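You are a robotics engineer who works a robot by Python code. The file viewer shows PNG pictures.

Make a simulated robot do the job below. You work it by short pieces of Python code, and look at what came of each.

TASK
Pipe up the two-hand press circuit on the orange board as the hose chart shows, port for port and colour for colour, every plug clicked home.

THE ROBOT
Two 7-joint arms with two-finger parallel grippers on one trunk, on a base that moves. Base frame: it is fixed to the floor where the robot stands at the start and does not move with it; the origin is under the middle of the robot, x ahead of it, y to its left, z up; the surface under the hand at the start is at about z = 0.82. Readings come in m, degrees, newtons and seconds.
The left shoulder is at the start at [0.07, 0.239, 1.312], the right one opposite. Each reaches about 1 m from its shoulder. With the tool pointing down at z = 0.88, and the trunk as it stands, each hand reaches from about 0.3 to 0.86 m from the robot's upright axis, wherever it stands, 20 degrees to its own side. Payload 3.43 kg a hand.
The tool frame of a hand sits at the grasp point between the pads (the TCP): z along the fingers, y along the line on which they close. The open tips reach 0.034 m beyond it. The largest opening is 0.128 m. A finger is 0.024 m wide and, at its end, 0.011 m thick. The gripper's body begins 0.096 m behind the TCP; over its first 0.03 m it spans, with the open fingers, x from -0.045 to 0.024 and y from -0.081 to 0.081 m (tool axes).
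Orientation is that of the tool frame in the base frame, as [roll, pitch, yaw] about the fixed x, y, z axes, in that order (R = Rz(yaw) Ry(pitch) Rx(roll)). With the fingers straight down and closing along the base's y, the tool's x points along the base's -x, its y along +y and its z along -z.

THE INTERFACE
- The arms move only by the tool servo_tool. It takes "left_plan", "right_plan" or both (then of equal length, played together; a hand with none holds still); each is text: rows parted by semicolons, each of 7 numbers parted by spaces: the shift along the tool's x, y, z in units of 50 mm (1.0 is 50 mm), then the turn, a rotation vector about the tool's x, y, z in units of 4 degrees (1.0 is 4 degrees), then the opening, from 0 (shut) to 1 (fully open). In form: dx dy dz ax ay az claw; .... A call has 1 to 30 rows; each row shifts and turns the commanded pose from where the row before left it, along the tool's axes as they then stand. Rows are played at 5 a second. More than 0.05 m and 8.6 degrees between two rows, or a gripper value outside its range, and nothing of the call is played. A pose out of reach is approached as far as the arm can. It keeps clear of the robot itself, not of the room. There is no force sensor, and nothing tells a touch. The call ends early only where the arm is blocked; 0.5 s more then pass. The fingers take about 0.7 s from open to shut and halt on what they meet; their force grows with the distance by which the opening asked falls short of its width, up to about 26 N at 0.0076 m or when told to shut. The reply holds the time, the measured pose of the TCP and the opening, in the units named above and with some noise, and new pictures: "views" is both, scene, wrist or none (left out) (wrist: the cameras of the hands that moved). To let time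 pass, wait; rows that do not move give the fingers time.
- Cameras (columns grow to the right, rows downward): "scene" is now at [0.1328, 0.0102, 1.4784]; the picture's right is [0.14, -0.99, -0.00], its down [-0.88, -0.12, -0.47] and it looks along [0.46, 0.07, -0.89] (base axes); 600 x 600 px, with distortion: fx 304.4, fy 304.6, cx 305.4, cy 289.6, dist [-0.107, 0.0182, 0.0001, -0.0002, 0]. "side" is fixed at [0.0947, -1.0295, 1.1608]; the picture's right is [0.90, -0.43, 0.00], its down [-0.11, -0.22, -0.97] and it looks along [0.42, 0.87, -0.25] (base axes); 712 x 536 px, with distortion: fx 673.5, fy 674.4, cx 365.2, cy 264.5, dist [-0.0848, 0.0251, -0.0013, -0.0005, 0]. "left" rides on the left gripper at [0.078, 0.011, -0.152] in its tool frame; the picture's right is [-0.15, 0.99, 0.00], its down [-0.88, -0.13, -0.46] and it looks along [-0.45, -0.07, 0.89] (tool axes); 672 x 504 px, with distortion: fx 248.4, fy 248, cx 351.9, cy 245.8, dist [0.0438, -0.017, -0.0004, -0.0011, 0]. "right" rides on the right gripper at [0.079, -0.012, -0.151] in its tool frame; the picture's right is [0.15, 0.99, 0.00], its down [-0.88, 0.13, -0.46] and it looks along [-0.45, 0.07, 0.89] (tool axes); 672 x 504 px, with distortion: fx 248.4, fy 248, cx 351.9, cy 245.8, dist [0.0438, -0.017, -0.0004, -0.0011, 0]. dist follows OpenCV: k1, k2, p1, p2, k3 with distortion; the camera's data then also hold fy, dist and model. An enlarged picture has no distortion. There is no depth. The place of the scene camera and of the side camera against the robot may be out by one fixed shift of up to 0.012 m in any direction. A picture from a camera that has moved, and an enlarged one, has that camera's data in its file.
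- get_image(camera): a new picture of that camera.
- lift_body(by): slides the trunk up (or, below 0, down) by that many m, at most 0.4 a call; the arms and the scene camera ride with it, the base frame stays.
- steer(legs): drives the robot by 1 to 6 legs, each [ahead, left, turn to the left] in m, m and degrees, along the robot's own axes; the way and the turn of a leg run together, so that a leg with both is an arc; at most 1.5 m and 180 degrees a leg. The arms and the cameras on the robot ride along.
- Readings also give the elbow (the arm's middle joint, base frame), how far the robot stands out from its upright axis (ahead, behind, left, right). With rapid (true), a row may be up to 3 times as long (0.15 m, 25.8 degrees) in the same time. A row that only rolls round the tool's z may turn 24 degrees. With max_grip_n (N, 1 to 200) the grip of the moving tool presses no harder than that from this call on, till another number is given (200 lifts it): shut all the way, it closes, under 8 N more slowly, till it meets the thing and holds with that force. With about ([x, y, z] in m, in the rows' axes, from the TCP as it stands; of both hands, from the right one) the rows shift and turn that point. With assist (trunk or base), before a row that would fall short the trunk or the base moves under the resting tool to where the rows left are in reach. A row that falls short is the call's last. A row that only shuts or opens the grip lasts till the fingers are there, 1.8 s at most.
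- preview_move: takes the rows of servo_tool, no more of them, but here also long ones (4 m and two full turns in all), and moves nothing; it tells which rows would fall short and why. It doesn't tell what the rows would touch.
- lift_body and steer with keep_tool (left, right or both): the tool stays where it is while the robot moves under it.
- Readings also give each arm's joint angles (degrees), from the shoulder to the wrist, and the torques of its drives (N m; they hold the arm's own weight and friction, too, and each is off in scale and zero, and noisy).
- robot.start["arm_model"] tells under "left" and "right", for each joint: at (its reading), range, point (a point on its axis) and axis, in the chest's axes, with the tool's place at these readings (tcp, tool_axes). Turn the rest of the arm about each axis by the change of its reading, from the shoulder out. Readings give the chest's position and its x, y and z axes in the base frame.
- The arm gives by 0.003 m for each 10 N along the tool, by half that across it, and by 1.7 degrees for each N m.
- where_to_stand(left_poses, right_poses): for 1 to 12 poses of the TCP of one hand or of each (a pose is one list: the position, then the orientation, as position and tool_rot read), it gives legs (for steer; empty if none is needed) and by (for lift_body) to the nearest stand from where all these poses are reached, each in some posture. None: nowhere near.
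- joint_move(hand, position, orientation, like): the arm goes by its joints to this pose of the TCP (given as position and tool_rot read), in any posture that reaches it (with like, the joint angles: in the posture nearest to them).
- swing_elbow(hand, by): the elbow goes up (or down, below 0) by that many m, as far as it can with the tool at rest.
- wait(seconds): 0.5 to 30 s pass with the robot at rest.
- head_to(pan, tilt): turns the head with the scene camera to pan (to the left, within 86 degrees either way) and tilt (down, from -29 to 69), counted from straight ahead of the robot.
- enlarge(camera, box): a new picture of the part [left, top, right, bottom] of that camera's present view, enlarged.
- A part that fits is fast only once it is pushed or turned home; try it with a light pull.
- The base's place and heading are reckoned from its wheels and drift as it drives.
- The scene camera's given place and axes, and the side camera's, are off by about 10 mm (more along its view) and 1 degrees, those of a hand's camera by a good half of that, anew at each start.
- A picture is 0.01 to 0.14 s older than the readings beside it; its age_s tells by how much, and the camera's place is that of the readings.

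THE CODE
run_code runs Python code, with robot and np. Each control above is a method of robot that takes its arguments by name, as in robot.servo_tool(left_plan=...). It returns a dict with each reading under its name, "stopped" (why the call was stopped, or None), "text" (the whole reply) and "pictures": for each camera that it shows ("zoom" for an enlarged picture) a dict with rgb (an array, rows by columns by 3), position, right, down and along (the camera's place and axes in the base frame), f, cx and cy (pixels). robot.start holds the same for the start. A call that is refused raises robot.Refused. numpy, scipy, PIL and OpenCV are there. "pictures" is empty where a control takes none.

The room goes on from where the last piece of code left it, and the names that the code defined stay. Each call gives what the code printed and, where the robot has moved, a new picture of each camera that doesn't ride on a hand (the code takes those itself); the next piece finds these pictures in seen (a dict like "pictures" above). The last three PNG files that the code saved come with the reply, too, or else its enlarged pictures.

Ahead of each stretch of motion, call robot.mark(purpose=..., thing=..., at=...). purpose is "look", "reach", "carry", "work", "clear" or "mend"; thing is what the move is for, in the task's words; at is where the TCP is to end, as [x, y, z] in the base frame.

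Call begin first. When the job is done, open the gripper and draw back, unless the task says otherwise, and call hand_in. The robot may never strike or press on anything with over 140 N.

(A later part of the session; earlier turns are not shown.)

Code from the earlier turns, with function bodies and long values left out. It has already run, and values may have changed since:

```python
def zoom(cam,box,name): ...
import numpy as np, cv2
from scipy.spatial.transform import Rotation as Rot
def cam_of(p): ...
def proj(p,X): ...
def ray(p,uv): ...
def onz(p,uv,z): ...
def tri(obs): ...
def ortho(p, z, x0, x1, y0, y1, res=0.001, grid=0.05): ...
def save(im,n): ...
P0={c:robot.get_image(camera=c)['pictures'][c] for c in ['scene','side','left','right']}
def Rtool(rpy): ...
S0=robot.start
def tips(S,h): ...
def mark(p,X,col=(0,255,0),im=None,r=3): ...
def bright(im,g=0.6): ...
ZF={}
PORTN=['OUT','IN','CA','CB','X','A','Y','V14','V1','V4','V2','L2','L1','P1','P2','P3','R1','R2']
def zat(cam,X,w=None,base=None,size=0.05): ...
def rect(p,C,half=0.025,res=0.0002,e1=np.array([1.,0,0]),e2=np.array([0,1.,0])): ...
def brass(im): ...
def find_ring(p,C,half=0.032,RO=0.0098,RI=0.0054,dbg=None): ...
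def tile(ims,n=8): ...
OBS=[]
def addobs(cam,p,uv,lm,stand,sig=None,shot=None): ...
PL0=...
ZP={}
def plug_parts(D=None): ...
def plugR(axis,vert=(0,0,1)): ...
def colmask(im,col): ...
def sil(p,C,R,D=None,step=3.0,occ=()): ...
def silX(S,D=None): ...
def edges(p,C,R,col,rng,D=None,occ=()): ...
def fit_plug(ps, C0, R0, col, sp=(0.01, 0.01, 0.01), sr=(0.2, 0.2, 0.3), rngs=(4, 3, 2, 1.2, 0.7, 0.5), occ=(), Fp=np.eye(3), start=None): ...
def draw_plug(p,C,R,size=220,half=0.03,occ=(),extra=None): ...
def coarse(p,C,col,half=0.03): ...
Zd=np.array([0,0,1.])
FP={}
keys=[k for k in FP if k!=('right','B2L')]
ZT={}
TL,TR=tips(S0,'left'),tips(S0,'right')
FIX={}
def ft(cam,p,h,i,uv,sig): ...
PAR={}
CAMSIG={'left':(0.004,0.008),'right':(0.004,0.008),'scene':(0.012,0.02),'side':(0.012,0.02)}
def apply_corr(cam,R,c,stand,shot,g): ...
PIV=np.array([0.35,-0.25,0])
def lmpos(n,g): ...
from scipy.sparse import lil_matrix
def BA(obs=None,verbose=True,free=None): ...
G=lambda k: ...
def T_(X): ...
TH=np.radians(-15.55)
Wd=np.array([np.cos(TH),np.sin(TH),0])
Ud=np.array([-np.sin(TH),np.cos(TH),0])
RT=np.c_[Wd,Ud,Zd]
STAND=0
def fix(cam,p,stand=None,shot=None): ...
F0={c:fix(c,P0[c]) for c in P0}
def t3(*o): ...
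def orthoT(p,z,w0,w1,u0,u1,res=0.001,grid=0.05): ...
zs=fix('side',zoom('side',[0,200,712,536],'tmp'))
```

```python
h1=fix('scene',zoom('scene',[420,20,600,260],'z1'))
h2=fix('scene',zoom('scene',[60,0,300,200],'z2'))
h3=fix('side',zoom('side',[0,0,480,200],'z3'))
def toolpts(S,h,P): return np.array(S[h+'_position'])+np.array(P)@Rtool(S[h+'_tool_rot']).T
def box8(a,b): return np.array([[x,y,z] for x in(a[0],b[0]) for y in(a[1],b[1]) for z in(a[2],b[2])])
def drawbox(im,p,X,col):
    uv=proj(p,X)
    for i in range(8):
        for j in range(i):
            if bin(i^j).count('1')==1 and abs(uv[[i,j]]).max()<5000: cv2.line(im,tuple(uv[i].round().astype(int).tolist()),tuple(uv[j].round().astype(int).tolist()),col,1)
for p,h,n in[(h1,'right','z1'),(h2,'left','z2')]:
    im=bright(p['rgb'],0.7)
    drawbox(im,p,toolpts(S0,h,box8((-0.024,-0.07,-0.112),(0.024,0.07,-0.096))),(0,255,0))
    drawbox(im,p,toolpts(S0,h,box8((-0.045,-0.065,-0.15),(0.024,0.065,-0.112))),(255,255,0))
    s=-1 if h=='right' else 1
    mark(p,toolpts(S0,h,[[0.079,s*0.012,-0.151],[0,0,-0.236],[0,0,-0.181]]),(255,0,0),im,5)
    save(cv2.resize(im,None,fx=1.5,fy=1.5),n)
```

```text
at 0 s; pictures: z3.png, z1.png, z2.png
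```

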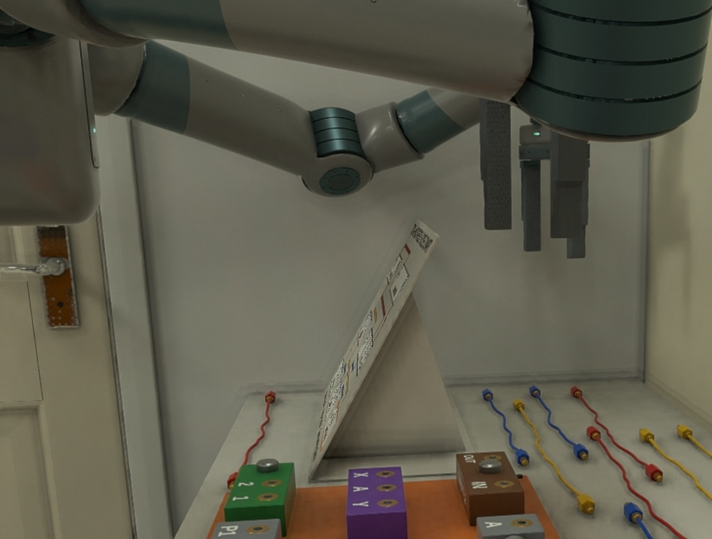

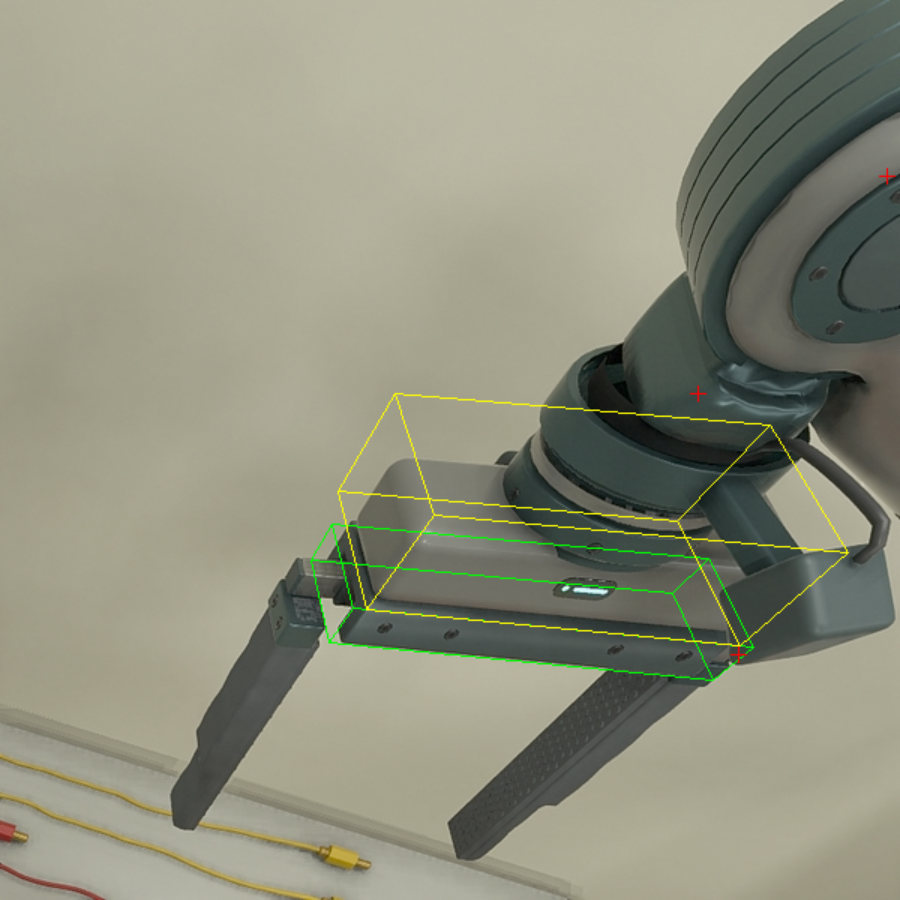

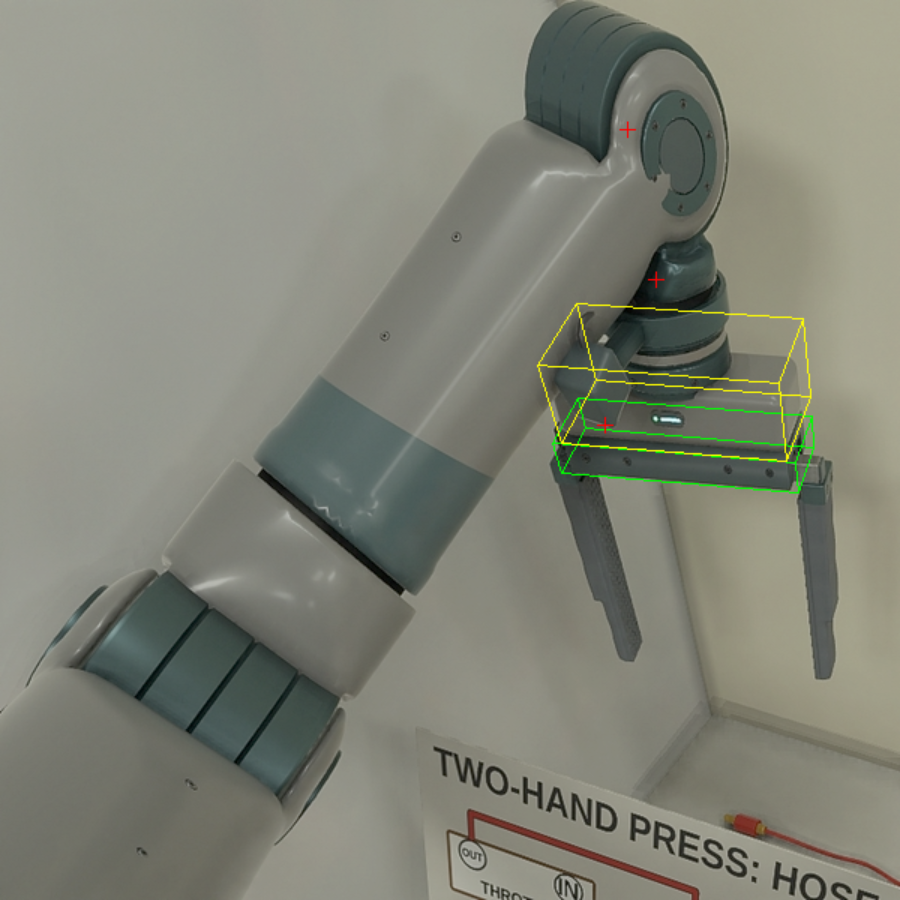

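```python
AM=robot.start['arm_model']; ZERO={}
for h in AM:
    m=AM[h]; pts=np.array(m['point']); ax=np.array(m['axis']); ax/=np.linalg.norm(ax,axis=1,keepdims=True); tcp=np.array(m['tcp']); Rt=np.array(m['tool_axes']).T
    for j in range(6,-1,-1):
        Rj=Rot.from_rotvec(-np.radians(m['at'][j])*ax[j]).as_matrix()
        pts[j+1:]=(pts[j+1:]-pts[j])@Rj.T+pts[j]; ax[j+1:]=ax[j+1:]@Rj.T; tcp=Rj@(tcp-pts[j])+pts[j]; Rt=Rj@Rt
    ZERO[h]=(pts,ax,tcp,Rt); print(h); print(np.c_[pts,ax]); print(tcp); print(Rt)
print(S0['chest position'],S0['chest axes'])
for h in AM:
    print(np.array(S0['chest position'])+np.array(S0['chest axes']).T@np.array(AM[h]['tcp']),S0[h+'_position'])
import os; print(os.cpu_count())
```

```text
left
[[ 0.0642  0.1638  0.0006  0.     -1.      0.0004]
 [ 0.0642  0.24    0.0006  1.      0.      0.0045]
 [ 0.0647  0.2399 -0.128  -0.0045  0.0004  1.    ]
 [ 0.0987  0.2398 -0.4277 -0.     -1.      0.0004]
 [ 0.0666  0.2398 -0.5355 -0.0046  0.0004  1.    ]
 [ 0.0676  0.2397 -0.7645  0.     -1.      0.0003]
 [ 0.0679  0.2396 -0.8195 -0.0046  0.0003  1.    ]]
[ 0.0687  0.2396 -1.0005]
[[-1.     -0.      0.0046]
 [ 0.      1.     -0.0003]
 [-0.0046 -0.0003 -1.    ]]
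right
[[ 0.0642 -0.1628  0.0007  0.     -1.      0.0004]
 [ 0.0642 -0.2389  0.0007 -1.     -0.     -0.0043]
 [ 0.0647 -0.239  -0.1278  0.0043 -0.0005 -1.    ]
 [ 0.0987 -0.2391 -0.4276  0.0001 -1.      0.0005]
 [ 0.0666 -0.2392 -0.5355  0.0042 -0.0005 -1.    ]
 [ 0.0676 -0.2393 -0.7644  0.0001 -1.      0.0005]
 [ 0.0679 -0.2393 -0.8193  0.0042 -0.0004 -1.    ]]
[ 0.0686 -0.2393 -1.0003]
[[-1.     -0.0001  0.0042]
 [-0.0001  1.     -0.0004]
 [-0.0042 -0.0004 -1.    ]]
[0.0059, -0.0005, 1.3117] [[1.0, 0.0, -0.0044], [0.0, 1.0, 0.0004], [0.0044, -0.0004, 1.0]]
[0.7126 0.2266 1.0755] [0.7172, 0.2271, 1.0713]
[ 0.4585 -0.2408  1.1355] [0.4634, -0.242, 1.1334]
2
at 0 s; pictures: none, as the robot has not moved
```

```python
import warnings; warnings.filterwarnings('ignore')
QLO=np.array([-66,-23,-147,2,-164,-115,-172.]); QHI=np.array([170,147,147,144,164,115,172.])
UA=np.array([0.032,0,-0.4285]); FA=np.array([-0.0326,0,-0.3367]); LT=0.236; RT0=np.diag([-1.,1,-1])
SG={'left':1,'right':-1}
def Rx(a): return Rot.from_euler('x',a,degrees=True).as_matrix()
def Ry(a): return Rot.from_euler('y',a,degrees=True).as_matrix()
def Rz(a): return Rot.from_euler('z',a,degrees=True).as_matrix()
def shoulder(h,st): return np.array([st[0],st[1],st[3]])+Rz(st[2])@np.array([0.070,SG[h]*0.2394,0.0006])
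def fk(h,q,st):
    s=SG[h]; q=np.atleast_2d(q); Sh=shoulder(h,st)
    R3=Rz(st[2])@Rot.from_euler('YXZ',q[:,:3]*[-1,s,s],degrees=True).as_matrix()
    E=Sh+R3@UA; R4=R3@Rot.from_euler('y',-q[:,3:4],degrees=True).as_matrix(); W=E+R4@FA
    R5=R4@Rot.from_euler('z',s*q[:,4:5],degrees=True).as_matrix()
    R7=R4@Rot.from_euler('ZYZ',q[:,4:]*[s,-1,s],degrees=True).as_matrix()@RT0
    return dict(S=Sh,E=E,W=W,R3=R3,R4=R4,R5=R5,R=R7,P=W+R7[:,:,2]*LT)
_q4=np.linspace(10.5,160,600); _d=np.array([np.linalg.norm(UA+Ry(-a)@FA) for a in _q4])
def ik(h,P,R,st,sw=np.arange(-30,181,5.),flip=False):
    # swivel 0 = elbow down, 90 = elbow out
    s=SG[h]; Sh=shoulder(h,st); Rb=Rz(st[2]); W=P-R[:,2]*LT; v=Rb.T@(W-Sh); d=np.linalg.norm(v)
    sw=np.atleast_1d(sw).astype(float)
    if d>_d[0] or d<_d[-1]: return np.zeros((0,7)),sw[:0]
    q4=np.interp(-d,-_d,_q4); w0=UA+Ry(-q4)@FA; a0=w0/np.linalg.norm(w0); b0=UA-a0*(UA@a0); b0/=np.linalg.norm(b0)
    a=v/d; out=np.array([0,s,0.]); out=out-a*(out@a); out/=np.linalg.norm(out); dn=np.cross(out,a)*s
    b=np.cos(np.radians(sw))[:,None]*dn+np.sin(np.radians(sw))[:,None]*out
    R3=np.stack([np.broadcast_to(a,b.shape),b,np.cross(a,b)],2)@np.array([a0,b0,np.cross(a0,b0)])
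    e=Rot.from_matrix(R3).as_euler('YXZ',degrees=True)*[-1,s,s]
    M=np.transpose(Rb@R3@Ry(-q4),(0,2,1))@R@RT0
    f=Rot.from_matrix(M).as_euler('ZYZ',degrees=True)
    if flip: f=np.c_[f[:,0]+180,-f[:,1],f[:,2]+180]; f=(f+180)%360-180
    return np.c_[e,np.full(len(sw),q4),f*[s,-1,s]],sw
def jmargin(q): return np.minimum(q-QLO,QHI-q).min(1)
def hand_sph(h,op=0.024):
    L=[]
    for y in(-1,1):
        for z in np.arange(0.022,-0.1,-0.02): L.append((0,y*(op/2+0.004),z,0.013))
    for x in(-0.03,0.009):
        for y in np.linspace(-0.048,0.048,5):
            for z in(-0.111,-0.128): L.append((x,y,z,0.017))
    L+=[(0,0,-0.165,0.038),(0,0,-0.195,0.035),(0.05,-0.008*-SG[h],-0.172,0.02),(0.085,0.013*SG[h],-0.17,0.03),(0.06,0.01*SG[h],-0.2,0.018)]
    return np.array(L)
NF=14
def spheres(h,q,st,op=0.024):
    F=fk(h,q,st); H=hand_sph(h,op); C=[F['P'][:,None]+np.einsum('nij,kj->nki',F['R'],H[:,:3])]; r=list(H[:,3])
    for y in(-0.015,0.015): C.append((F['W']+F['R5'][:,:,1]*y)[:,None]); r.append(0.052)
    for t in np.linspace(0.04,0.28,7): C.append((F['W']+F['R4'][:,:,2]*t)[:,None]); r.append(0.048+t*0.03)
    for y in(-0.025,0.025): C.append((F['E']+F['R4'][:,:,1]*y)[:,None]); r.append(0.062)
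    for t in np.linspace(0.15,0.38,5): C.append((F['S']-F['R3'][:,:,2]*t)[:,None]); r.append(0.066)
    return np.concatenate(C,1),np.array(r)
def dbox(X,lo,hi):
    d=np.maximum(np.array(lo)-X,X-np.array(hi)); return np.linalg.norm(np.maximum(d,0),axis=-1)+np.minimum(d.max(-1),0)
def dchart(X,w0,u0,u1):
    e=np.array([0.153,0,0.265]); L=np.linalg.norm(e); e/=L; n=np.array([e[2],0,-e[0]]); Y=X-np.array([w0,0,0.82])
    d=dbox(np.stack([Y@e,Y[...,1],Y@n],-1),(0,u0,-0.002),(L,u1,0.004))
    for ur in(u0+0.082,u1-0.082):
        m=np.array([0.957,0,0.29]); a=np.maximum(np.maximum(-(Y@n),(Y-np.array([0.187,0,0]))@m),0)
        d=np.minimum(d,np.hypot(a,np.abs(Y[...,1]-ur)))
    return d
WALLW,WALLU=0.802,0.563
def envd(X):
    return np.stack([WALLW-X[...,0],WALLU-X[...,1],dchart(X,0.295,0.092,0.513),dchart(X,0.592,-0.92,-0.502),dbox(X,(0.18,-1.5,0.78),(0.8,0.6,0.82)),dbox(X,(0.225,-0.455,0.8),(0.515,0.03,0.866)),dbox(X,(0.2,-0.9,0.8),(0.55,-0.53,0.93))],-1)
ENVN=['wall','lwall','chart','chart2','table','board','model']
def chestd(X,st):
    Y=(X-np.array([st[0],st[1],st[3]]))@Rz(st[2])
    return np.minimum(dbox(Y,(-0.15,-0.16,-0.16),(0.14,0.16,0.08)),dbox(Y,(-0.3,-0.12,-1.3),(-0.05,0.12,0)))
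def clear(h,q,st,op=0.024,detail=False):
    C,r=spheres(h,q,st,op); D=envd(C)-r[None,:,None]; D[:,:NF,4:6]=1
    ch=chestd(C[:,:-5],st)-r[:-5]
    if detail:
        i=np.unravel_index(D[0].argmin(),D[0].shape); return D[0].min(),ENVN[i[1]],i[0],ch.min()
    return np.minimum(D.min((1,2)),ch.min(1))
def pickR(a,th,cam_up=True):
    a=np.array(a,float); t=np.radians(th); z=a*np.sin(t)-Zd*np.cos(t); x=(a*np.cos(t)+Zd*np.sin(t))*(1 if cam_up else -1)
    return np.c_[x,np.cross(z,x),z]
def insR(lean,th,cam_up=True):
    # lean: compass direction (deg, table frame; 180 = toward the robot, 90 = left) in which the hand lies from the plug
    l=np.array([np.cos(np.radians(lean)),np.sin(np.radians(lean)),0]); t=np.radians(th)
    z=-Zd*np.sin(t)-l*np.cos(t); x=(-Zd*np.cos(t)+l*np.sin(t))*(1 if cam_up else -1)
    return np.c_[x,np.cross(z,x),z]
PLT={n:T_(lmpos(n,G)) for n in PL0}; POT={n:T_(lmpos(n,G)) for n in PORTN}
print({k:v.round(4).tolist() for k,v in PLT.items()}); print({k:v.round(4).tolist() for k,v in POT.items()})
st0=(0,0,15.6,1.3117)
for h in SG:
    R=RT.T@Rtool(S0[h+'_tool_rot']); P=T_(S0[h+'_position'])
    q,sw=ik(h,P,R,st0,np.arange(30,110,10),flip=h=='right'); print(np.c_[sw,q].round(0)); print(S0[h+'_joint angles'],clear(h,np.array([S0[h+'_joint angles']]),st0,0.128,True))
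def score(h,P,R,st,flip=False,sw=np.arange(-30,181,5.)):
    q,sw=ik(h,P,R,st,sw,flip=flip)
    if len(q)==0: return -1,None,None,None,None
    jm=jmargin(q); c=clear(h,q,st); s=np.minimum(np.minimum(jm/250,c),0.05); k=s.argmax()
    ok=sw[(jm>3)&(c>0.012)]
    return s[k],q[k].round(0),c[k],sw[k],(ok.min(),ok.max()) if len(ok) else None
for n in ['B1R','B2R','R3R','Y1R']:
  for th in(10,25,35,45):
    best=[]
    for w0 in(0.0,):
      for u0 in(-0.2,-0.1,0,0.1):
        for yaw in(0,15,30):
          for zc in(1.31,1.38,1.45):
            R=pickR((0,-1,0),th); P=PLT[n]-R[:,2]*0.034
            s=score('right',P,R,(w0,u0,yaw,zc)); best.append((s[0],(w0,u0,yaw,zc),s[1:]))
    best.sort(key=lambda x:-x[0]); print(n,th,best[0])
```

```text
{'R1L': [0.2198, 0.5076, 0.8263], 'R1R': [0.2199, 0.0932, 0.8263], 'B1L': [0.5394, 0.46, 0.8263], 'B1R': [0.5392, 0.1263, 0.8263], 'Y1L': [0.575, 0.3861, 0.8263], 'Y1R': [0.5767, -0.0485, 0.8263], 'B2L': [0.6126, 0.4695, 0.8263], 'B2R': [0.6114, 0.136, 0.8263], 'B3L': [0.616, -0.0842, 0.8263], 'B3R': [0.6135, -0.4184, 0.8263], 'R2L': [0.6453, 0.2156, 0.8263], 'R2R': [0.6454, -0.199, 0.8263], 'R3L': [0.6731, 0.4528, 0.8263], 'R3R': [0.6734, 0.0387, 0.8263], 'Y2L': [0.7084, 0.1914, 0.8263], 'Y2R': [0.7075, -0.243, 0.8263], 'Y3L': [0.761, 0.1993, 0.8263], 'Y3R': [0.7614, -0.2349, 0.8263]}
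{'OUT': [0.4897, 0.0056, 0.8636], 'IN': [0.4896, -0.0823, 0.8636], 'CA': [0.4897, -0.1903, 0.8636], 'CB': [0.4897, -0.3563, 0.8636], 'X': [0.3797, -0.0293, 0.8636], 'A': [0.3797, -0.0733, 0.8636], 'Y': [0.3796, -0.1173, 0.8636], 'V14': [0.3796, -0.2373, 0.8636], 'V1': [0.3796, -0.2813, 0.8636], 'V4': [0.3796, -0.3254, 0.8636], 'V2': [0.3796, -0.3694, 0.8636], 'L2': [0.2727, -0.0383, 0.8636], 'L1': [0.2726, -0.0804, 0.8636], 'P1': [0.2726, -0.1644, 0.8636], 'P2': [0.2726, -0.2085, 0.8636], 'P3': [0.2727, -0.2525, 0.8636], 'R1': [0.2727, -0.3363, 0.8636], 'R2': [0.2727, -0.3784, 0.8636]}
[[  30.   61.   15.  -27.   75.   38. -126.   26.]
 [  40.   64.   19.  -36.   75.   49. -121.   32.]
 [  50.   67.   23.  -46.   75.   58. -116.   36.]
 [  60.   72.   27.  -56.   75.   67. -110.   40.]
 [  70.   77.   29.  -67.   75.   75. -103.   42.]
 [  80.   83.   31.  -78.   75.   82.  -97.   43.]
 [  90.   90.   31.  -90.   75.   90.  -90.   44.]
 [ 100.   96.   31. -102.   75.   97.  -83.   43.]]
[67.6, 24.2, -46.3, 77.0, 59.4, -115.6, 37.6] (np.float64(-0.014326542930085562), 'lwall', np.int64(49), np.float64(0.3156230793171227))
[[  30.   50.   24.  -19.  129.  -97.  150. -103.]
 [  40.   53.   31.  -27.  129.  -93.  140. -102.]
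 [  50.   58.   38.  -36.  129.  -91.  131. -101.]
 [  60.   65.   44.  -46.  129.  -88.  121. -101.]
 [  70.   74.   49.  -59.  129.  -86.  111. -102.]
 [  80.   85.   52.  -74.  129.  -84.  102. -103.]
 [  90.   98.   53.  -90.  129.  -82.   92. -104.]
 [ 100.  111.   52. -106.  129.  -79.   82. -105.]]
[70.5, 46.8, -53.6, 129.9, -86.5, 115.2, -100.4] (np.float64(0.130694903545433), 'chart', np.int64(7), np.float64(0.22056964567930118))
B1R 10 (np.float64(0.0224265035518511), (0.0, 0.1, 30, 1.38), (array([  87.,   29., -137.,  105.,   76.,  -54.,   21.]), np.float64(0.0224265035518511), np.float64(130.0), (np.float64(55.0), np.float64(135.0))))
B1R 25 (np.float64(0.022319201598405704), (0.0, 0.1, 0, 1.45), (array([  63.,  -11., -116.,   54.,   71.,  -84.,  -13.]), np.float64(0.022319201598405704), np.float64(120.0), (np.float64(105.0), np.float64(150.0))))
B1R 35 (np.float64(0.029374719361883884), (0.0, -0.1, 30, 1.38), (array([  72.,  -10., -127.,   42.,   99.,  -90.,   -6.]), np.float64(0.029374719361883884), np.float64(130.0), (np.float64(90.0), np.float64(145.0))))
B1R 45 (np.float64(0.04002030098510223), (0.0, 0.1, 15, 1.31), (array([  77.,   -2., -120.,   71.,   88., -103.,    2.]), np.float64(0.04002030098510223), np.float64(125.0), (np.float64(115.0), np.float64(150.0))))
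B2R 10 (np.float64(0.05), (0.0, -0.2, 30, 1.31), (array([  57.,   -8.,  -44.,   43.,   27., -102.,  -25.]), np.float64(0.05468877171102858), np.float64(40.0), (np.float64(5.0), np.float64(145.0))))
B2R 25 (np.float64(0.05), (0.0, -0.1, 30, 1.31), (array([  69.,    3.,  -90.,   52.,   70., -101.,  -10.]), np.float64(0.08152583456685192), np.float64(90.0), (np.float64(65.0), np.float64(145.0))))
B2R 35 (np.float64(0.05), (0.0, -0.1, 30, 1.31), (array([  74.,   -9., -114.,   30.,   89.,  -99.,  -18.]), np.float64(0.05153916105671222), np.float64(115.0), (np.float64(65.0), np.float64(145.0))))
B2R 45 (np.float64(0.05), (0.0, 0, 30, 1.31), (array([  77.,    1., -123.,   50.,   94., -101.,   -9.]), np.float64(0.07062631258097642), np.float64(125.0), (np.float64(105.0), np.float64(145.0))))
R3R 10 (np.float64(0.05), (0.0, -0.2, 30, 1.31), (array([  58.,    8.,  -56.,   56.,   44., -102.,  -24.]), np.float64(0.0628400764716594), np.float64(55.0), (np.float64(-20.0), np.float64(145.0))))
R3R 25 (np.float64(0.05), (0.0, -0.2, 30, 1.31), (array([  65.,   -5.,  -61.,   27.,   39., -102.,  -31.]), np.float64(0.06357846677288005), np.float64(60.0), (np.float64(-20.0), np.float64(145.0))))
R3R 35 (np.float64(0.05), (0.0, -0.1, 30, 1.31), (array([  72.,    8., -100.,   47.,   74., -102.,  -17.]), np.float64(0.06224767967848804), np.float64(100.0), (np.float64(80.0), np.float64(145.0))))
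R3R 45 (np.float64(0.05), (0.0, -0.1, 30, 1.31), (array([  72.,   -5., -119.,   24.,   86., -102.,  -28.]), np.float64(0.06329203227250174), np.float64(120.0), (np.float64(75.0), np.float64(145.0))))
Y1R 10 (np.float64(0.05), (0.0, -0.2, 15, 1.31), (array([  60.,    6.,  -76.,   76.,   57., -101.,   -9.]), np.float64(0.08184986896293114), np.float64(75.0), (np.float64(55.0), np.float64(150.0))))
Y1R 25 (np.float64(0.05), (0.0, -0.2, 15, 1.31), (array([  69.,   -4.,  -94.,   60.,   69., -102.,   -9.]), np.float64(0.061799041588630955), np.float64(95.0), (np.float64(75.0), np.float64(150.0))))
Y1R 35 (np.float64(0.05), (0.0, -0.2, 30, 1.31), (array([  75.,    9., -109.,   67.,   85., -100.,    2.]), np.float64(0.05278197676540336), np.float64(110.0), (np.float64(90.0), np.float64(145.0))))
Y1R 45 (np.float64(0.04595993751555834), (0.0, -0.2, 30, 1.31), (array([  79.,   -2., -127.,   54.,  100.,  -99.,   -4.]), np.float64(0.04595993751555834), np.float64(130.0), (np.float64(105.0), np.float64(145.0))))
at 0 s; pictures: none, as the robot has not moved
```

```python
h1=fix('scene',zoom('scene',[40,290,300,420],'z1')); save(bright(h1['rgb'],0.6),'z1')
h2=fix('right',zoom('right',[520,0,672,114],'z2'))
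h3=fix('side',zoom('side',[0,250,260,536],'z3')); save(bright(h3['rgb'],0.7),'z3')
print(robot.where_to_stand(right_poses=[[0.3,-0.45,0.9,180,0,180]],left_poses=[[0.95,-0.2,0.9,180,0,180]])['text'])
```

```text
legs: [[0.15, 0.075, 0.0], [0.0, 0.0, -60.0]]
by: -0.1
at 0 s; pictures: scene, side, z1.png, z2.png, z3.png
```

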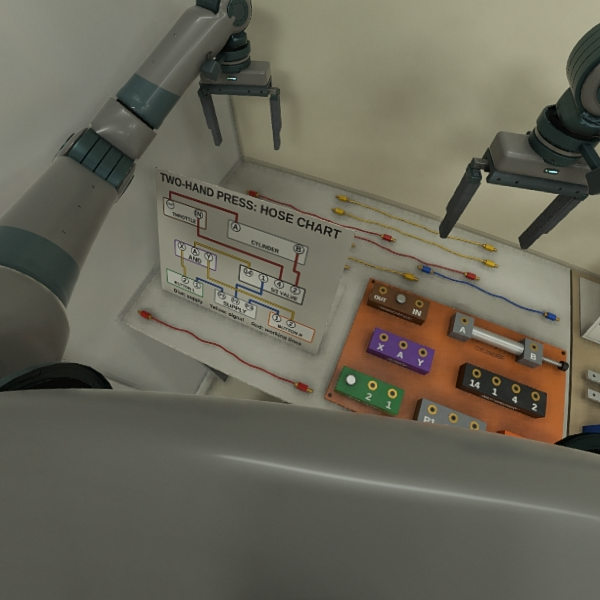

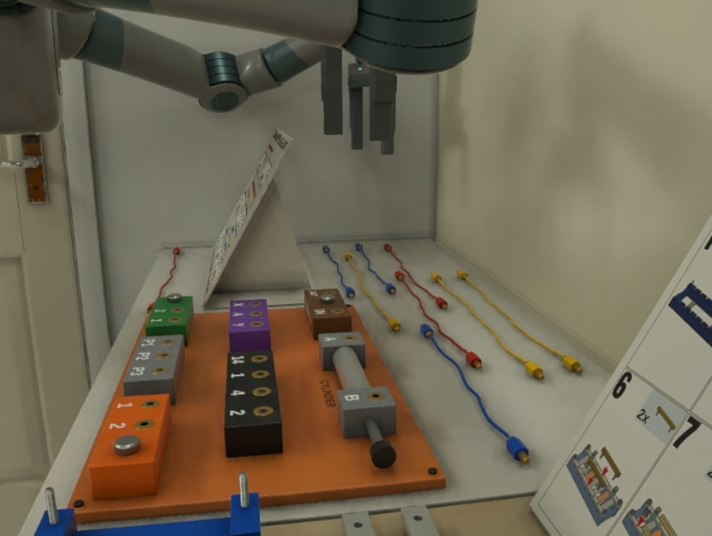

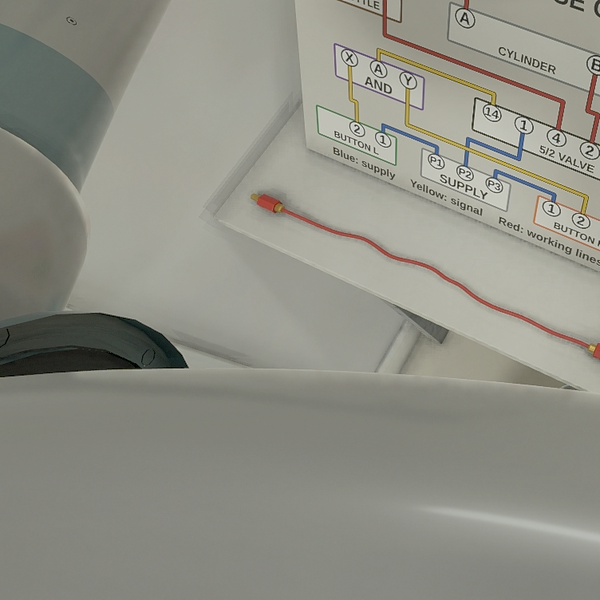

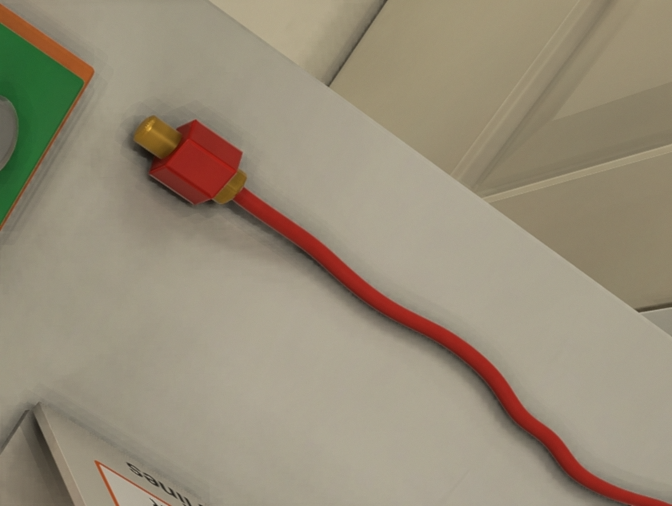

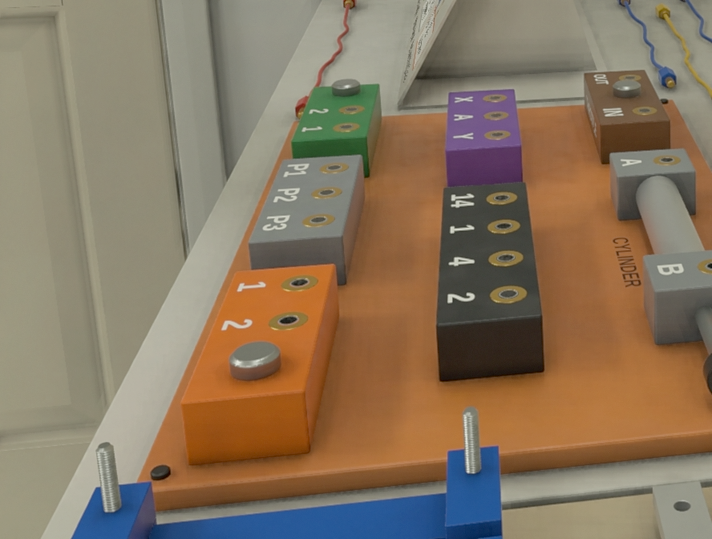

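```python
for uv,z in[((441,343),0),((450,331),0),((402,372),0),((420,335),0),((377,368),0.08),((402,325),0.08),((398,311),0.3),((217,220),0.82)]:
    print(uv,z,T_(onz(h1,uv,z)[0]))
# room corner line from left and side and scene cameras
for c,uv in[('scene',(229,95)),('scene',(240,150)),('side',(437,100)),('side',(436,200)),('left',(433,295)),('left',(424,276))]:
    cc,v=ray(F0[c],uv); cc=T_(cc); v=T_(v[0]); print(c,[ (cc+v*(w-cc[0])/v[0]).round(3).tolist() for w in(0.80,0.82,0.84)])
h4=fix('left',zoom('left',[390,230,480,310],'z1'))
h5=fix('scene',zoom('scene',[190,90,290,190],'z2'))
h6=fix('side',zoom('side',[380,190,500,280],'z3'))
for i,h in enumerate((h4,h5,h6)):
    im=h['rgb'].astype(float); im=np.clip((im-np.percentile(im,15))/(np.percentile(im,99)-np.percentile(im,15))*200+40,0,255).astype(np.uint8); save(im,'z%d'%(i+1))
```

```text
(441, 343) 0 [0.223  0.5095 0.    ]
(450, 331) 0 [0.2547 0.5042 0.    ]
(402, 372) 0 [0.1333 0.5573 0.    ]
(420, 335) 0 [0.2194 0.563  0.    ]
(377, 368) 0.08 [0.1182 0.5828 0.08  ]
(402, 325) 0.08 [0.2166 0.5826 0.08  ]
(398, 311) 0.3 [0.22   0.5192 0.3   ]
(217, 220) 0.82 [0.1808 0.5532 0.82  ]
scene [[0.8, 0.564, 1.039], [0.82, 0.579, 1.026], [0.84, 0.595, 1.013]]
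scene [[0.8, 0.565, 0.86], [0.82, 0.58, 0.841], [0.84, 0.595, 0.823]]
side [[0.8, 0.526, 1.14], [0.82, 0.595, 1.139], [0.84, 0.665, 1.139]]
side [[0.8, 0.518, 0.917], [0.82, 0.587, 0.906], [0.84, 0.656, 0.896]]
left [[0.8, 0.565, 0.894], [0.82, 0.579, 0.866], [0.84, 0.592, 0.839]]
left [[0.8, 0.565, 0.837], [0.82, 0.578, 0.805], [0.84, 0.591, 0.774]]
at 0 s; pictures: z1.png, z2.png, z3.png
```

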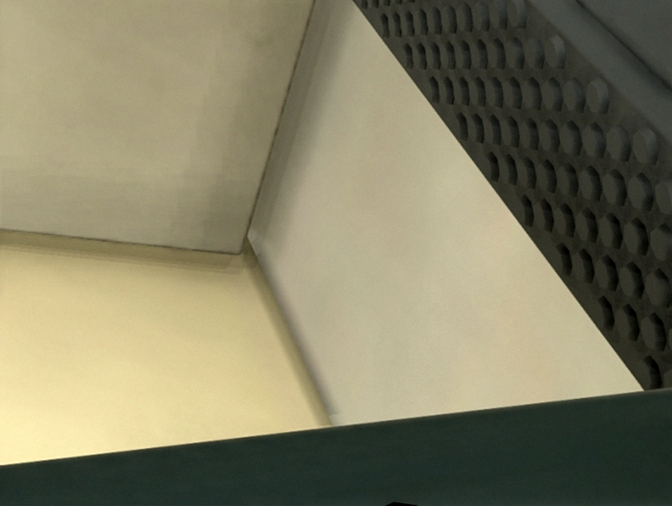

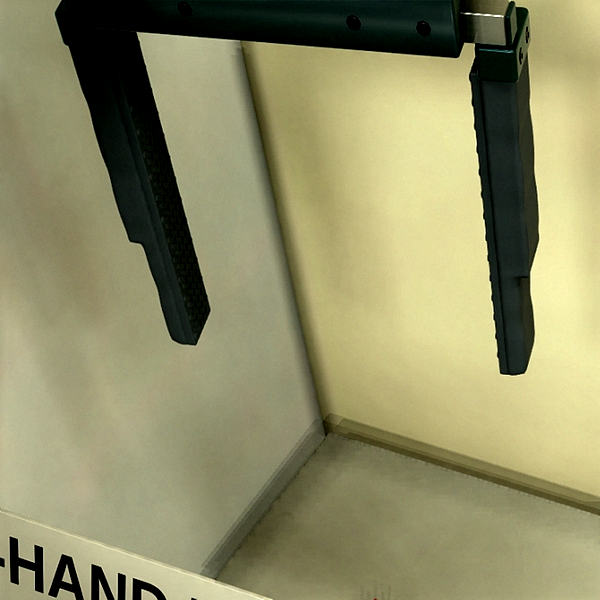

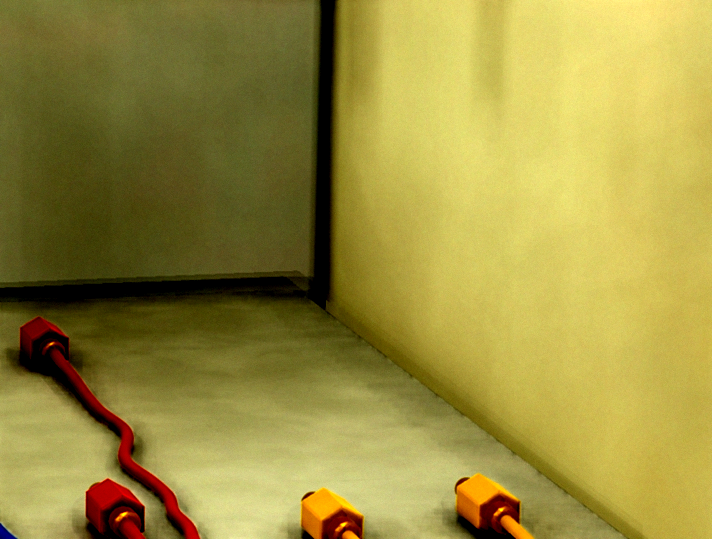

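```python
WALLW,WALLU=0.816,0.577
def rng_(h,P,R,st):
    q,sw=ik(h,P,R,st)
    if len(q)==0: return 'far'
    ok=sw[(jmargin(q)>4)&(clear(h,q,st)>0.012)]
    return '%d-%d'%(ok.min(),ok.max()) if len(ok) else 'no'
def pk(n,th=45,u=None,yaw=0):
    a=Rz(yaw)@np.array([0,1. if n[2]=='L' else -1.,0]); R=pickR(a,th); C=PLT[n].copy()
    if u is not None: C[1]=u
    return C-R[:,2]*0.034,R
def ins(n,lean,th=45,dz=0):
    R=insR(lean,th); return POT[n]+[0,0,0.011+dz]-R[:,2]*0.034,R
for st in[(0,0,15.6,1.31),(0,0,15.6,1.38),(0,-0.1,0,1.31),(0,-0.1,15,1.31),(0,-0.1,15,1.38),(0,-0.15,0,1.31),(0.02,0.05,0,1.33)]:
    print('\n',st)
    print(' Rpick',{n:rng_('right',*pk(n,yaw=-14 if n=='Y3R' else 0),st) for n in PLT if n[2]=='R'})
    for u in(-0.05,0.1,0.2,0.3):
        print(' Lpick',u,{n:rng_('left',*pk(n,u=u,yaw=-14 if n=='Y3L' else 0),st) for n in ['R1L','B1L','B2L','R3L','Y2L','Y3L']})
    for lean in(180,135):
        print(' Lins',lean,{n:rng_('left',*ins(n,lean),st) for n in 'OUT IN CB A X L2 Y P2 L1 P3'.split()})
    for lean in(180,225):
        print(' Rins',lean,{n:rng_('right',*ins(n,lean),st) for n in 'CA V4 V2 V14 X L2 R2 V1 P1 R1'.split()})
```

```text
r', 'Y3L': 'far'}
 Lpick 0.2 {'R1L': '165-170', 'B1L': '155-155', 'B2L': '130-145', 'R3L': 'far', 'Y2L': 'far', 'Y3L': 'far'}
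 Lpick 0.3 {'R1L': '145-155', 'B1L': '150-150', 'B2L': '125-150', 'R3L': '125-145', 'Y2L': 'far', 'Y3L': 'far'}
 Lins 180 {'OUT': '20-165', 'IN': '35-145', 'CB': 'no', 'A': '60-90', 'X': '55-160', 'L2': '80-95', 'Y': '60-90', 'P2': '105-110', 'L1': '85-95', 'P3': 'no'}
 Lins 135 {'OUT': 'no', 'IN': 'no', 'CB': 'no', 'A': '30-170', 'X': '25-160', 'L2': 'no', 'Y': '35-165', 'P2': '70-135', 'L1': '45-175', 'P3': '80-140'}
 Rins 180 {'CA': 'no', 'V4': 'no', 'V2': 'no', 'V14': 'no', 'X': 'no', 'L2': 'no', 'R2': 'no', 'V1': 'no', 'P1': 'no', 'R1': 'no'}
 Rins 225 {'CA': '-25-95', 'V4': '-30-170', 'V2': 'no', 'V14': 'no', 'X': 'no', 'L2': 'no', 'R2': '-30-120', 'V1': '-30-100', 'P1': 'no', 'R1': '-30-105'}

 (0, 0, 15.6, 1.38)
 Rpick {'R1R': 'no', 'B1R': 'no', 'Y1R': '100-145', 'B2R': 'far', 'B3R': '-30-125', 'R2R': '-25-140', 'R3R': 'far', 'Y2R': '-30-140', 'Y3R': 'far'}
 Lpick -0.05 {'R1L': 'no', 'B1L': 'far', 'B2L': 'far', 'R3L': 'far', 'Y2L': 'far', 'Y3L': 'far'}
 Lpick 0.1 {'R1L': '155-155', 'B1L': 'no', 'B2L': 'far', 'R3L': 'far', 'Y2L': 'far', 'Y3L': 'far'}
 Lpick 0.2 {'R1L': '150-160', 'B1L': 'no', 'B2L': 'no', 'R3L': 'far', 'Y2L': 'far', 'Y3L': 'far'}
 Lpick 0.3 {'R1L': '140-150', 'B1L': 'no', 'B2L': '125-145', 'R3L': 'far', 'Y2L': 'far', 'Y3L': 'far'}
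 Lins 180 {'OUT': '30-165', 'IN': '30-150', 'CB': 'no', 'A': '60-155', 'X': '55-165', 'L2': '75-110', 'Y': '65-145', 'P2': '100-125', 'L1': '85-110', 'P3': 'no'}
 Lins 135 {'OUT': 'no', 'IN': 'no', 'CB': 'no', 'A': '35-160', 'X': '25-155', 'L2': '35-155', 'Y': '40-165', 'P2': '70-160', 'L1': '45-160', 'P3': '75-150'}
 Rins 180 {'CA': '-5-120', 'V4': '-20-105', 'V2': '-30-100', 'V14': 'no', 'X': '25-80', 'L2': '60-80', 'R2': '75-105', 'V1': 'no', 'P1': 'no', 'R1': '65-110'}
 Rins 225 {'CA': '-30-105', 'V4': '-30-20', 'V2': 'no', 'V14': '-30-95', 'X': '0-125', 'L2': 'no', 'R2': '-30--20', 'V1': '-30-90', 'P1': 'no', 'R1': '-30-90'}

 (0, -0.1, 0, 1.31)
 Rpick {'R1R': 'no', 'B1R': 'far', 'Y1R': 'no', 'B2R': 'far', 'B3R': '-15-140', 'R2R': '100-145', 'R3R': 'far', 'Y2R': '15-145', 'Y3R': 'far'}
 Lpick -0.05 {'R1L': '145-150', 'B1L': '125-155', 'B2L': '110-145', 'R3L': 'far', 'Y2L': 'far', 'Y3L': 'far'}
 Lpick 0.1 {'R1L': '160-160', 'B1L': '120-145', 'B2L': '0-145', 'R3L': '125-145', 'Y2L': '120-145', 'Y3L': '120-145'}
 Lpick 0.2 {'R1L': 'no', 'B1L': '120-140', 'B2L': '-15-140', 'R3L': '110-140', 'Y2L': '115-140', 'Y3L': '115-140'}
 Lpick 0.3 {'R1L': 'no', 'B1L': '125-135', 'B2L': '105-135', 'R3L': '110-140', 'Y2L': '110-140', 'Y3L': '110-140'}
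 Lins 180 {'OUT': '10-145', 'IN': '15-160', 'CB': '75-105', 'A': '35-70', 'X': 'no', 'L2': 'no', 'Y': '45-170', 'P2': '80-80', 'L1': 'no', 'P3': 'no'}
 Lins 135 {'OUT': 'no', 'IN': 'no', 'CB': '20-160', 'A': 'no', 'X': 'no', 'L2': 'no', 'Y': 'no', 'P2': 'no', 'L1': 'no', 'P3': '55-170'}
 Rins 180 {'CA': '15-150', 'V4': 'no', 'V2': 'no', 'V14': 'no', 'X': '50-65', 'L2': '75-80', 'R2': 'no', 'V1': 'no', 'P1': 'no', 'R1': 'no'}
 Rins 225 {'CA': '-20-130', 'V4': 'no', 'V2': 'no', 'V14': 'no', 'X': '25-155', 'L2': 'no', 'R2': 'no', 'V1': 'no', 'P1': 'no', 'R1': 'no'}

 (0, -0.1, 15, 1.31)
 Rpick {'R1R': 'no', 'B1R': 'far', 'Y1R': '110-150', 'B2R': 'far', 'B3R': '95-130', 'R2R': '105-145', 'R3R': 'far', 'Y2R': '-25-140', 'Y3R': 'far'}
 Lpick -0.05 {'R1L': 'no', 'B1L': 'no', 'B2L': 'far', 'R3L': 'far', 'Y2L': 'far', 'Y3L': 'far'}
 Lpick 0.1 {'R1L': '165-170', 'B1L': '135-155', 'B2L': '125-145', 'R3L': 'no', 'Y2L': 'far', 'Y3L': 'far'}
 Lpick 0.2 {'R1L': '145-155', 'B1L': '145-150', 'B2L': '125-150', 'R3L': '135-145', 'Y2L': 'far', 'Y3L': 'far'}
 Lpick 0.3 {'R1L': '10-140', 'B1L': 'no', 'B2L': '125-145', 'R3L': '120-145', 'Y2L': 'no', 'Y3L': 'far'}
 Lins 180 {'OUT': '10-155', 'IN': '20-165', 'CB': 'no', 'A': '45-170', 'X': '35-170', 'L2': 'no', 'Y': '50-160', 'P2': '90-95', 'L1': '70-90', 'P3': '100-100'}
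 Lins 135 {'OUT': 'no', 'IN': 'no', 'CB': '55-135', 'A': '15-150', 'X': '10-140', 'L2': 'no', 'Y': '25-155', 'P2': '50-170', 'L1': 'no', 'P3': '60-130'}
 Rins 180 {'CA': 'no', 'V4': 'no', 'V2': 'no', 'V14': 'no', 'X': '40-45', 'L2': 'no', 'R2': 'no', 'V1': 'no', 'P1': 'no', 'R1': 'no'}
 Rins 225 {'CA': 'no', 'V4': 'no', 'V2': 'no', 'V14': 'no', 'X': 'no', 'L2': 'no', 'R2': 'no', 'V1': 'no', 'P1': 'no', 'R1': 'no'}

 (0, -0.1, 15, 1.38)
 Rpick {'R1R': 'no', 'B1R': 'far', 'Y1R': '95-145', 'B2R': 'far', 'B3R': '-30-130', 'R2R': '-15-145', 'R3R': 'far', 'Y2R': '-30-140', 'Y3R': 'far'}
 Lpick -0.05 {'R1L': 'no', 'B1L': 'no', 'B2L': 'far', 'R3L': 'far', 'Y2L': 'far', 'Y3L': 'far'}
 Lpick 0.1 {'R1L': '150-160', 'B1L': '25-150', 'B2L': '120-130', 'R3L': 'far', 'Y2L': 'far', 'Y3L': 'far'}
 Lpick 0.2 {'R1L': '140-150', 'B1L': '5-150', 'B2L': '125-145', 'R3L': 'far', 'Y2L': 'far', 'Y3L': 'far'}
 Lpick 0.3 {'R1L': '10-140', 'B1L': 'no', 'B2L': '125-145', 'R3L': '120-145', 'Y2L': 'far', 'Y3L': 'far'}
 Lins 180 {'OUT': '20-150', 'IN': '25-165', 'CB': 'no', 'A': '40-165', 'X': '35-160', 'L2': '55-115', 'Y': '50-165', 'P2': '85-110', 'L1': '65-110', 'P3': '95-115'}
 Lins 135 {'OUT': 'no', 'IN': 'no', 'CB': '45-135', 'A': '20-145', 'X': '10-140', 'L2': '10-140', 'Y': '25-150', 'P2': '50-165', 'L1': '20-145', 'P3': '60-165'}
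 Rins 180 {'CA': '10-135', 'V4': 'no', 'V2': 'no', 'V14': 'no', 'X': '40-70', 'L2': '65-75', 'R2': 'no', 'V1': 'no', 'P1': '55-85', 'R1': 'no'}
 Rins 225 {'CA': '-15-115', 'V4': '-30-100', 'V2': 'no', 'V14': '-15-110', 'X': '15-140', 'L2': '30-145', 'R2': '-30-95', 'V1': '-20-105', 'P1': 'no', 'R1': '-25-100'}

 (0, -0.15, 0, 1.31)
 Rpick {'R1R': 'no', 'B1R': 'far', 'Y1R': 'far', 'B2R': 'far', 'B3R': '-10-145', 'R2R': '85-130', 'R3R': 'far', 'Y2R': 'far', 'Y3R': 'far'}
 Lpick -0.05 {'R1L': '145-160', 'B1L': '120-150', 'B2L': '115-150', 'R3L': '25-145', 'Y2L': 'far', 'Y3L': 'far'}
 Lpick 0.1 {'R1L': 'no', 'B1L': '115-145', 'B2L': '-5-145', 'R3L': '-10-145', 'Y2L': '-15-145', 'Y3L': '-15-145'}
 Lpick 0.2 {'R1L': 'no', 'B1L': '120-140', 'B2L': '-20-140', 'R3L': '-25-140', 'Y2L': '-30-140', 'Y3L': '-30-140'}
 Lpick 0.3 {'R1L': 'no', 'B1L': '130-130', 'B2L': '-30-135', 'R3L': '105-135', 'Y2L': '110-135', 'Y3L': '110-135'}
 Lins 180 {'OUT': '5-100', 'IN': '15-150', 'CB': '70-135', 'A': 'no', 'X': 'no', 'L2': 'no', 'Y': '35-70', 'P2': '75-80', 'L1': 'no', 'P3': '80-80'}
 Lins 135 {'OUT': 'no', 'IN': 'no', 'CB': '15-165', 'A': 'no', 'X': 'no', 'L2': 'no', 'Y': 'no', 'P2': 'no', 'L1': 'no', 'P3': 'no'}
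 Rins 180 {'CA': '15-155', 'V4': 'no', 'V2': 'no', 'V14': 'no', 'X': '50-65', 'L2': '80-80', 'R2': 'no', 'V1': 'no', 'P1': 'no', 'R1': 'no'}
 Rins 225 {'CA': '-15-135', 'V4': 'no', 'V2': 'no', 'V14': 'no', 'X': '30-165', 'L2': 'no', 'R2': 'no', 'V1': 'no', 'P1': 'no', 'R1': 'no'}

 (0.02, 0.05, 0, 1.33)
 Rpick {'R1R': 'no', 'B1R': 'no', 'Y1R': '115-150', 'B2R': 'far', 'B3R': '-30-130', 'R2R': '-10-145', 'R3R': 'far', 'Y2R': '-20-140', 'Y3R': 'far'}
 Lpick -0.05 {'R1L': 'no', 'B1L': 'no', 'B2L': 'far', 'R3L': 'far', 'Y2L': 'far', 'Y3L': 'far'}
 Lpick 0.1 {'R1L': 'no', 'B1L': '125-155', 'B2L': '120-145', 'R3L': 'no', 'Y2L': 'far', 'Y3L': 'far'}
 Lpick 0.2 {'R1L': 'no', 'B1L': '120-150', 'B2L': '115-150', 'R3L': '115-145', 'Y2L': '120-145', 'Y3L': '120-145'}
 Lpick 0.3 {'R1L': 'no', 'B1L': '115-145', 'B2L': '110-145', 'R3L': '110-145', 'Y2L': '110-145', 'Y3L': '110-145'}
 Lins 180 {'OUT': '25-170', 'IN': '25-155', 'CB': 'no', 'A': '60-75', 'X': '55-75', 'L2': '85-85', 'Y': '60-75', 'P2': 'no', 'L1': 'no', 'P3': 'no'}
 Lins 135 {'OUT': 'no', 'IN': 'no', 'CB': 'no', 'A': '35-165', 'X': '25-85', 'L2': 'no', 'Y': '40-170', 'P2': '70-105', 'L1': '55-105', 'P3': '75-110'}
 Rins 180 {'CA': '0-125', 'V4': 'no', 'V2': '-30-90', 'V14': 'no', 'X': 'no', 'L2': 'no', 'R2': 'no', 'V1': 'no', 'P1': 'no', 'R1': 'no'}
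 Rins 225 {'CA': '-25-110', 'V4': '-30-95', 'V2': 'no', 'V14': '-30-95', 'X': 'no', 'L2': 'no', 'R2': '-30-180', 'V1': '-30-90', 'P1': 'no', 'R1': '-30-180'}
at 0 s; pictures: none, as the robot has not moved
```

```python
def sc2(h,P,R,st,sws=(110,120,130,140)):
    q,sw=ik(h,P,R,st,sws)
    if len(q)==0: return -1,None
    s=np.minimum(np.minimum(jmargin(q)/250,clear(h,q,st)),(q[:,3]-22)/500)
    s2=np.minimum(s[:-1],s[1:]); k=s2.argmax()
    return s2[k],(sw[k]+5)
import itertools
for hose in ['R2','Y2','Y3','B3','Y1','R3','B2','B1','R1']:
    res=[]
    for st in itertools.product((0,0.02) if hose!='R1' else (-0.3,-0.2,-0.1),(-0.15,-0.1,-0.05,0,0.05,0.1),(-10,0,10,20,30),(1.24,1.28,1.32,1.36)):
        a=sc2('right',*pk(hose+'R',yaw=-10 if hose=='Y3' else 0),st)
        if a[0]<0.01: continue
        bs=[(sc2('left',*pk(hose+'L',u=u),st),u) for u in PLT[hose+'L'][1]-np.array([0,0.1,0.2,0.3])]
        b=max(bs,key=lambda x:x[0][0])
        res.append((round(min(a[0],b[0][0]),3),round(a[0],3),a[1],round(b[0][0],3),b[0][1],round(b[1],2),st))
    res.sort(key=lambda x:-x[0]); print(hose)
    for r in res[:3]: print('   ',[float(x) if x is not None and not isinstance(x,tuple) else x for x in r])
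    res.sort(key=lambda x:-x[1])
    for r in res[:1]: print('  R',[float(x) if x is not None and not isinstance(x,tuple) else x for x in r])
```

```text
R2
    [0.067, 0.071, 125.0, 0.067, 125.0, 0.22, (0.02, 0.1, -10, 1.36)]
    [0.064, 0.067, 125.0, 0.064, 125.0, 0.22, (0.02, 0.05, -10, 1.32)]
    [0.063, 0.063, 125.0, 0.066, 125.0, 0.22, (0, 0.05, -10, 1.32)]
  R [0.067, 0.071, 125.0, 0.067, 125.0, 0.22, (0.02, 0.1, -10, 1.36)]
Y2
    [0.043, 0.043, 115.0, 0.043, 135.0, 0.09, (0.02, -0.1, 0, 1.28)]
    [0.043, 0.043, 125.0, 0.043, 135.0, 0.19, (0.02, 0, 0, 1.24)]
    [0.043, 0.043, 115.0, 0.043, 135.0, 0.19, (0.02, 0, 0, 1.28)]
  R [0.043, 0.043, 115.0, 0.043, 135.0, 0.09, (0.02, -0.1, 0, 1.28)]
Y3
B3
    [0.048, 0.048, 125.0, 0.049, 135.0, -0.08, (0, -0.15, -10, 1.24)]
    [0.048, 0.048, 125.0, 0.048, 135.0, -0.08, (0, -0.15, -10, 1.28)]
    [0.048, 0.048, 125.0, 0.05, 125.0, -0.08, (0, -0.15, -10, 1.32)]
  R [0.048, 0.048, 125.0, 0.049, 135.0, -0.08, (0, -0.15, -10, 1.24)]
Y1
    [0.046, 0.046, 125.0, 0.047, 135.0, 0.29, (0, 0.1, 0, 1.36)]
    [0.046, 0.046, 135.0, 0.051, 135.0, 0.29, (0.02, 0.1, 0, 1.24)]
    [0.046, 0.046, 135.0, 0.05, 135.0, 0.29, (0.02, 0.1, 0, 1.28)]
  R [0.046, 0.046, 125.0, 0.047, 135.0, 0.29, (0, 0.1, 0, 1.36)]
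R3
    [0.042, 0.048, 135.0, 0.042, 135.0, 0.35, (0.02, 0.05, 10, 1.28)]
    [0.041, 0.045, 115.0, 0.041, 135.0, 0.35, (0.02, 0.1, 10, 1.36)]
    [0.038, 0.057, 125.0, 0.038, 135.0, 0.35, (0.02, 0.1, 10, 1.32)]
  R [0.014, 0.069, 125.0, 0.014, 135.0, 0.45, (0.02, 0.1, 20, 1.36)]
B2
    [0.035, 0.036, 125.0, 0.035, 135.0, 0.27, (0.02, 0.1, 10, 1.32)]
    [0.031, 0.041, 135.0, 0.031, 135.0, 0.37, (0.02, 0.1, 10, 1.24)]
    [0.03, 0.037, 135.0, 0.03, 135.0, 0.27, (0.02, 0.1, 10, 1.28)]
  R [-0.005, 0.069, 125.0, -0.005, 135.0, 0.47, (0.02, 0.1, 30, 1.36)]
B1
    [0.022, 0.026, 135.0, 0.022, 135.0, 0.26, (0.02, 0.05, 10, 1.24)]
    [0.022, 0.04, 135.0, 0.022, 135.0, 0.26, (0.02, 0.1, 10, 1.24)]
    [0.02, 0.023, 135.0, 0.02, 135.0, 0.26, (0.02, 0.05, 10, 1.28)]
  R [0.022, 0.04, 135.0, 0.022, 135.0, 0.26, (0.02, 0.1, 10, 1.24)]
R1
    [0.046, 0.046, 135.0, 0.046, 125.0, 0.51, (-0.3, -0.1, 30, 1.24)]
    [0.046, 0.046, 135.0, 0.046, 135.0, 0.31, (-0.3, -0.1, 30, 1.28)]
    [0.046, 0.046, 135.0, 0.046, 115.0, 0.41, (-0.3, -0.1, 30, 1.32)]
  R [0.046, 0.046, 135.0, 0.046, 125.0, 0.51, (-0.3, -0.1, 30, 1.24)]
at 0 s; pictures: none, as the robot has not moved
```

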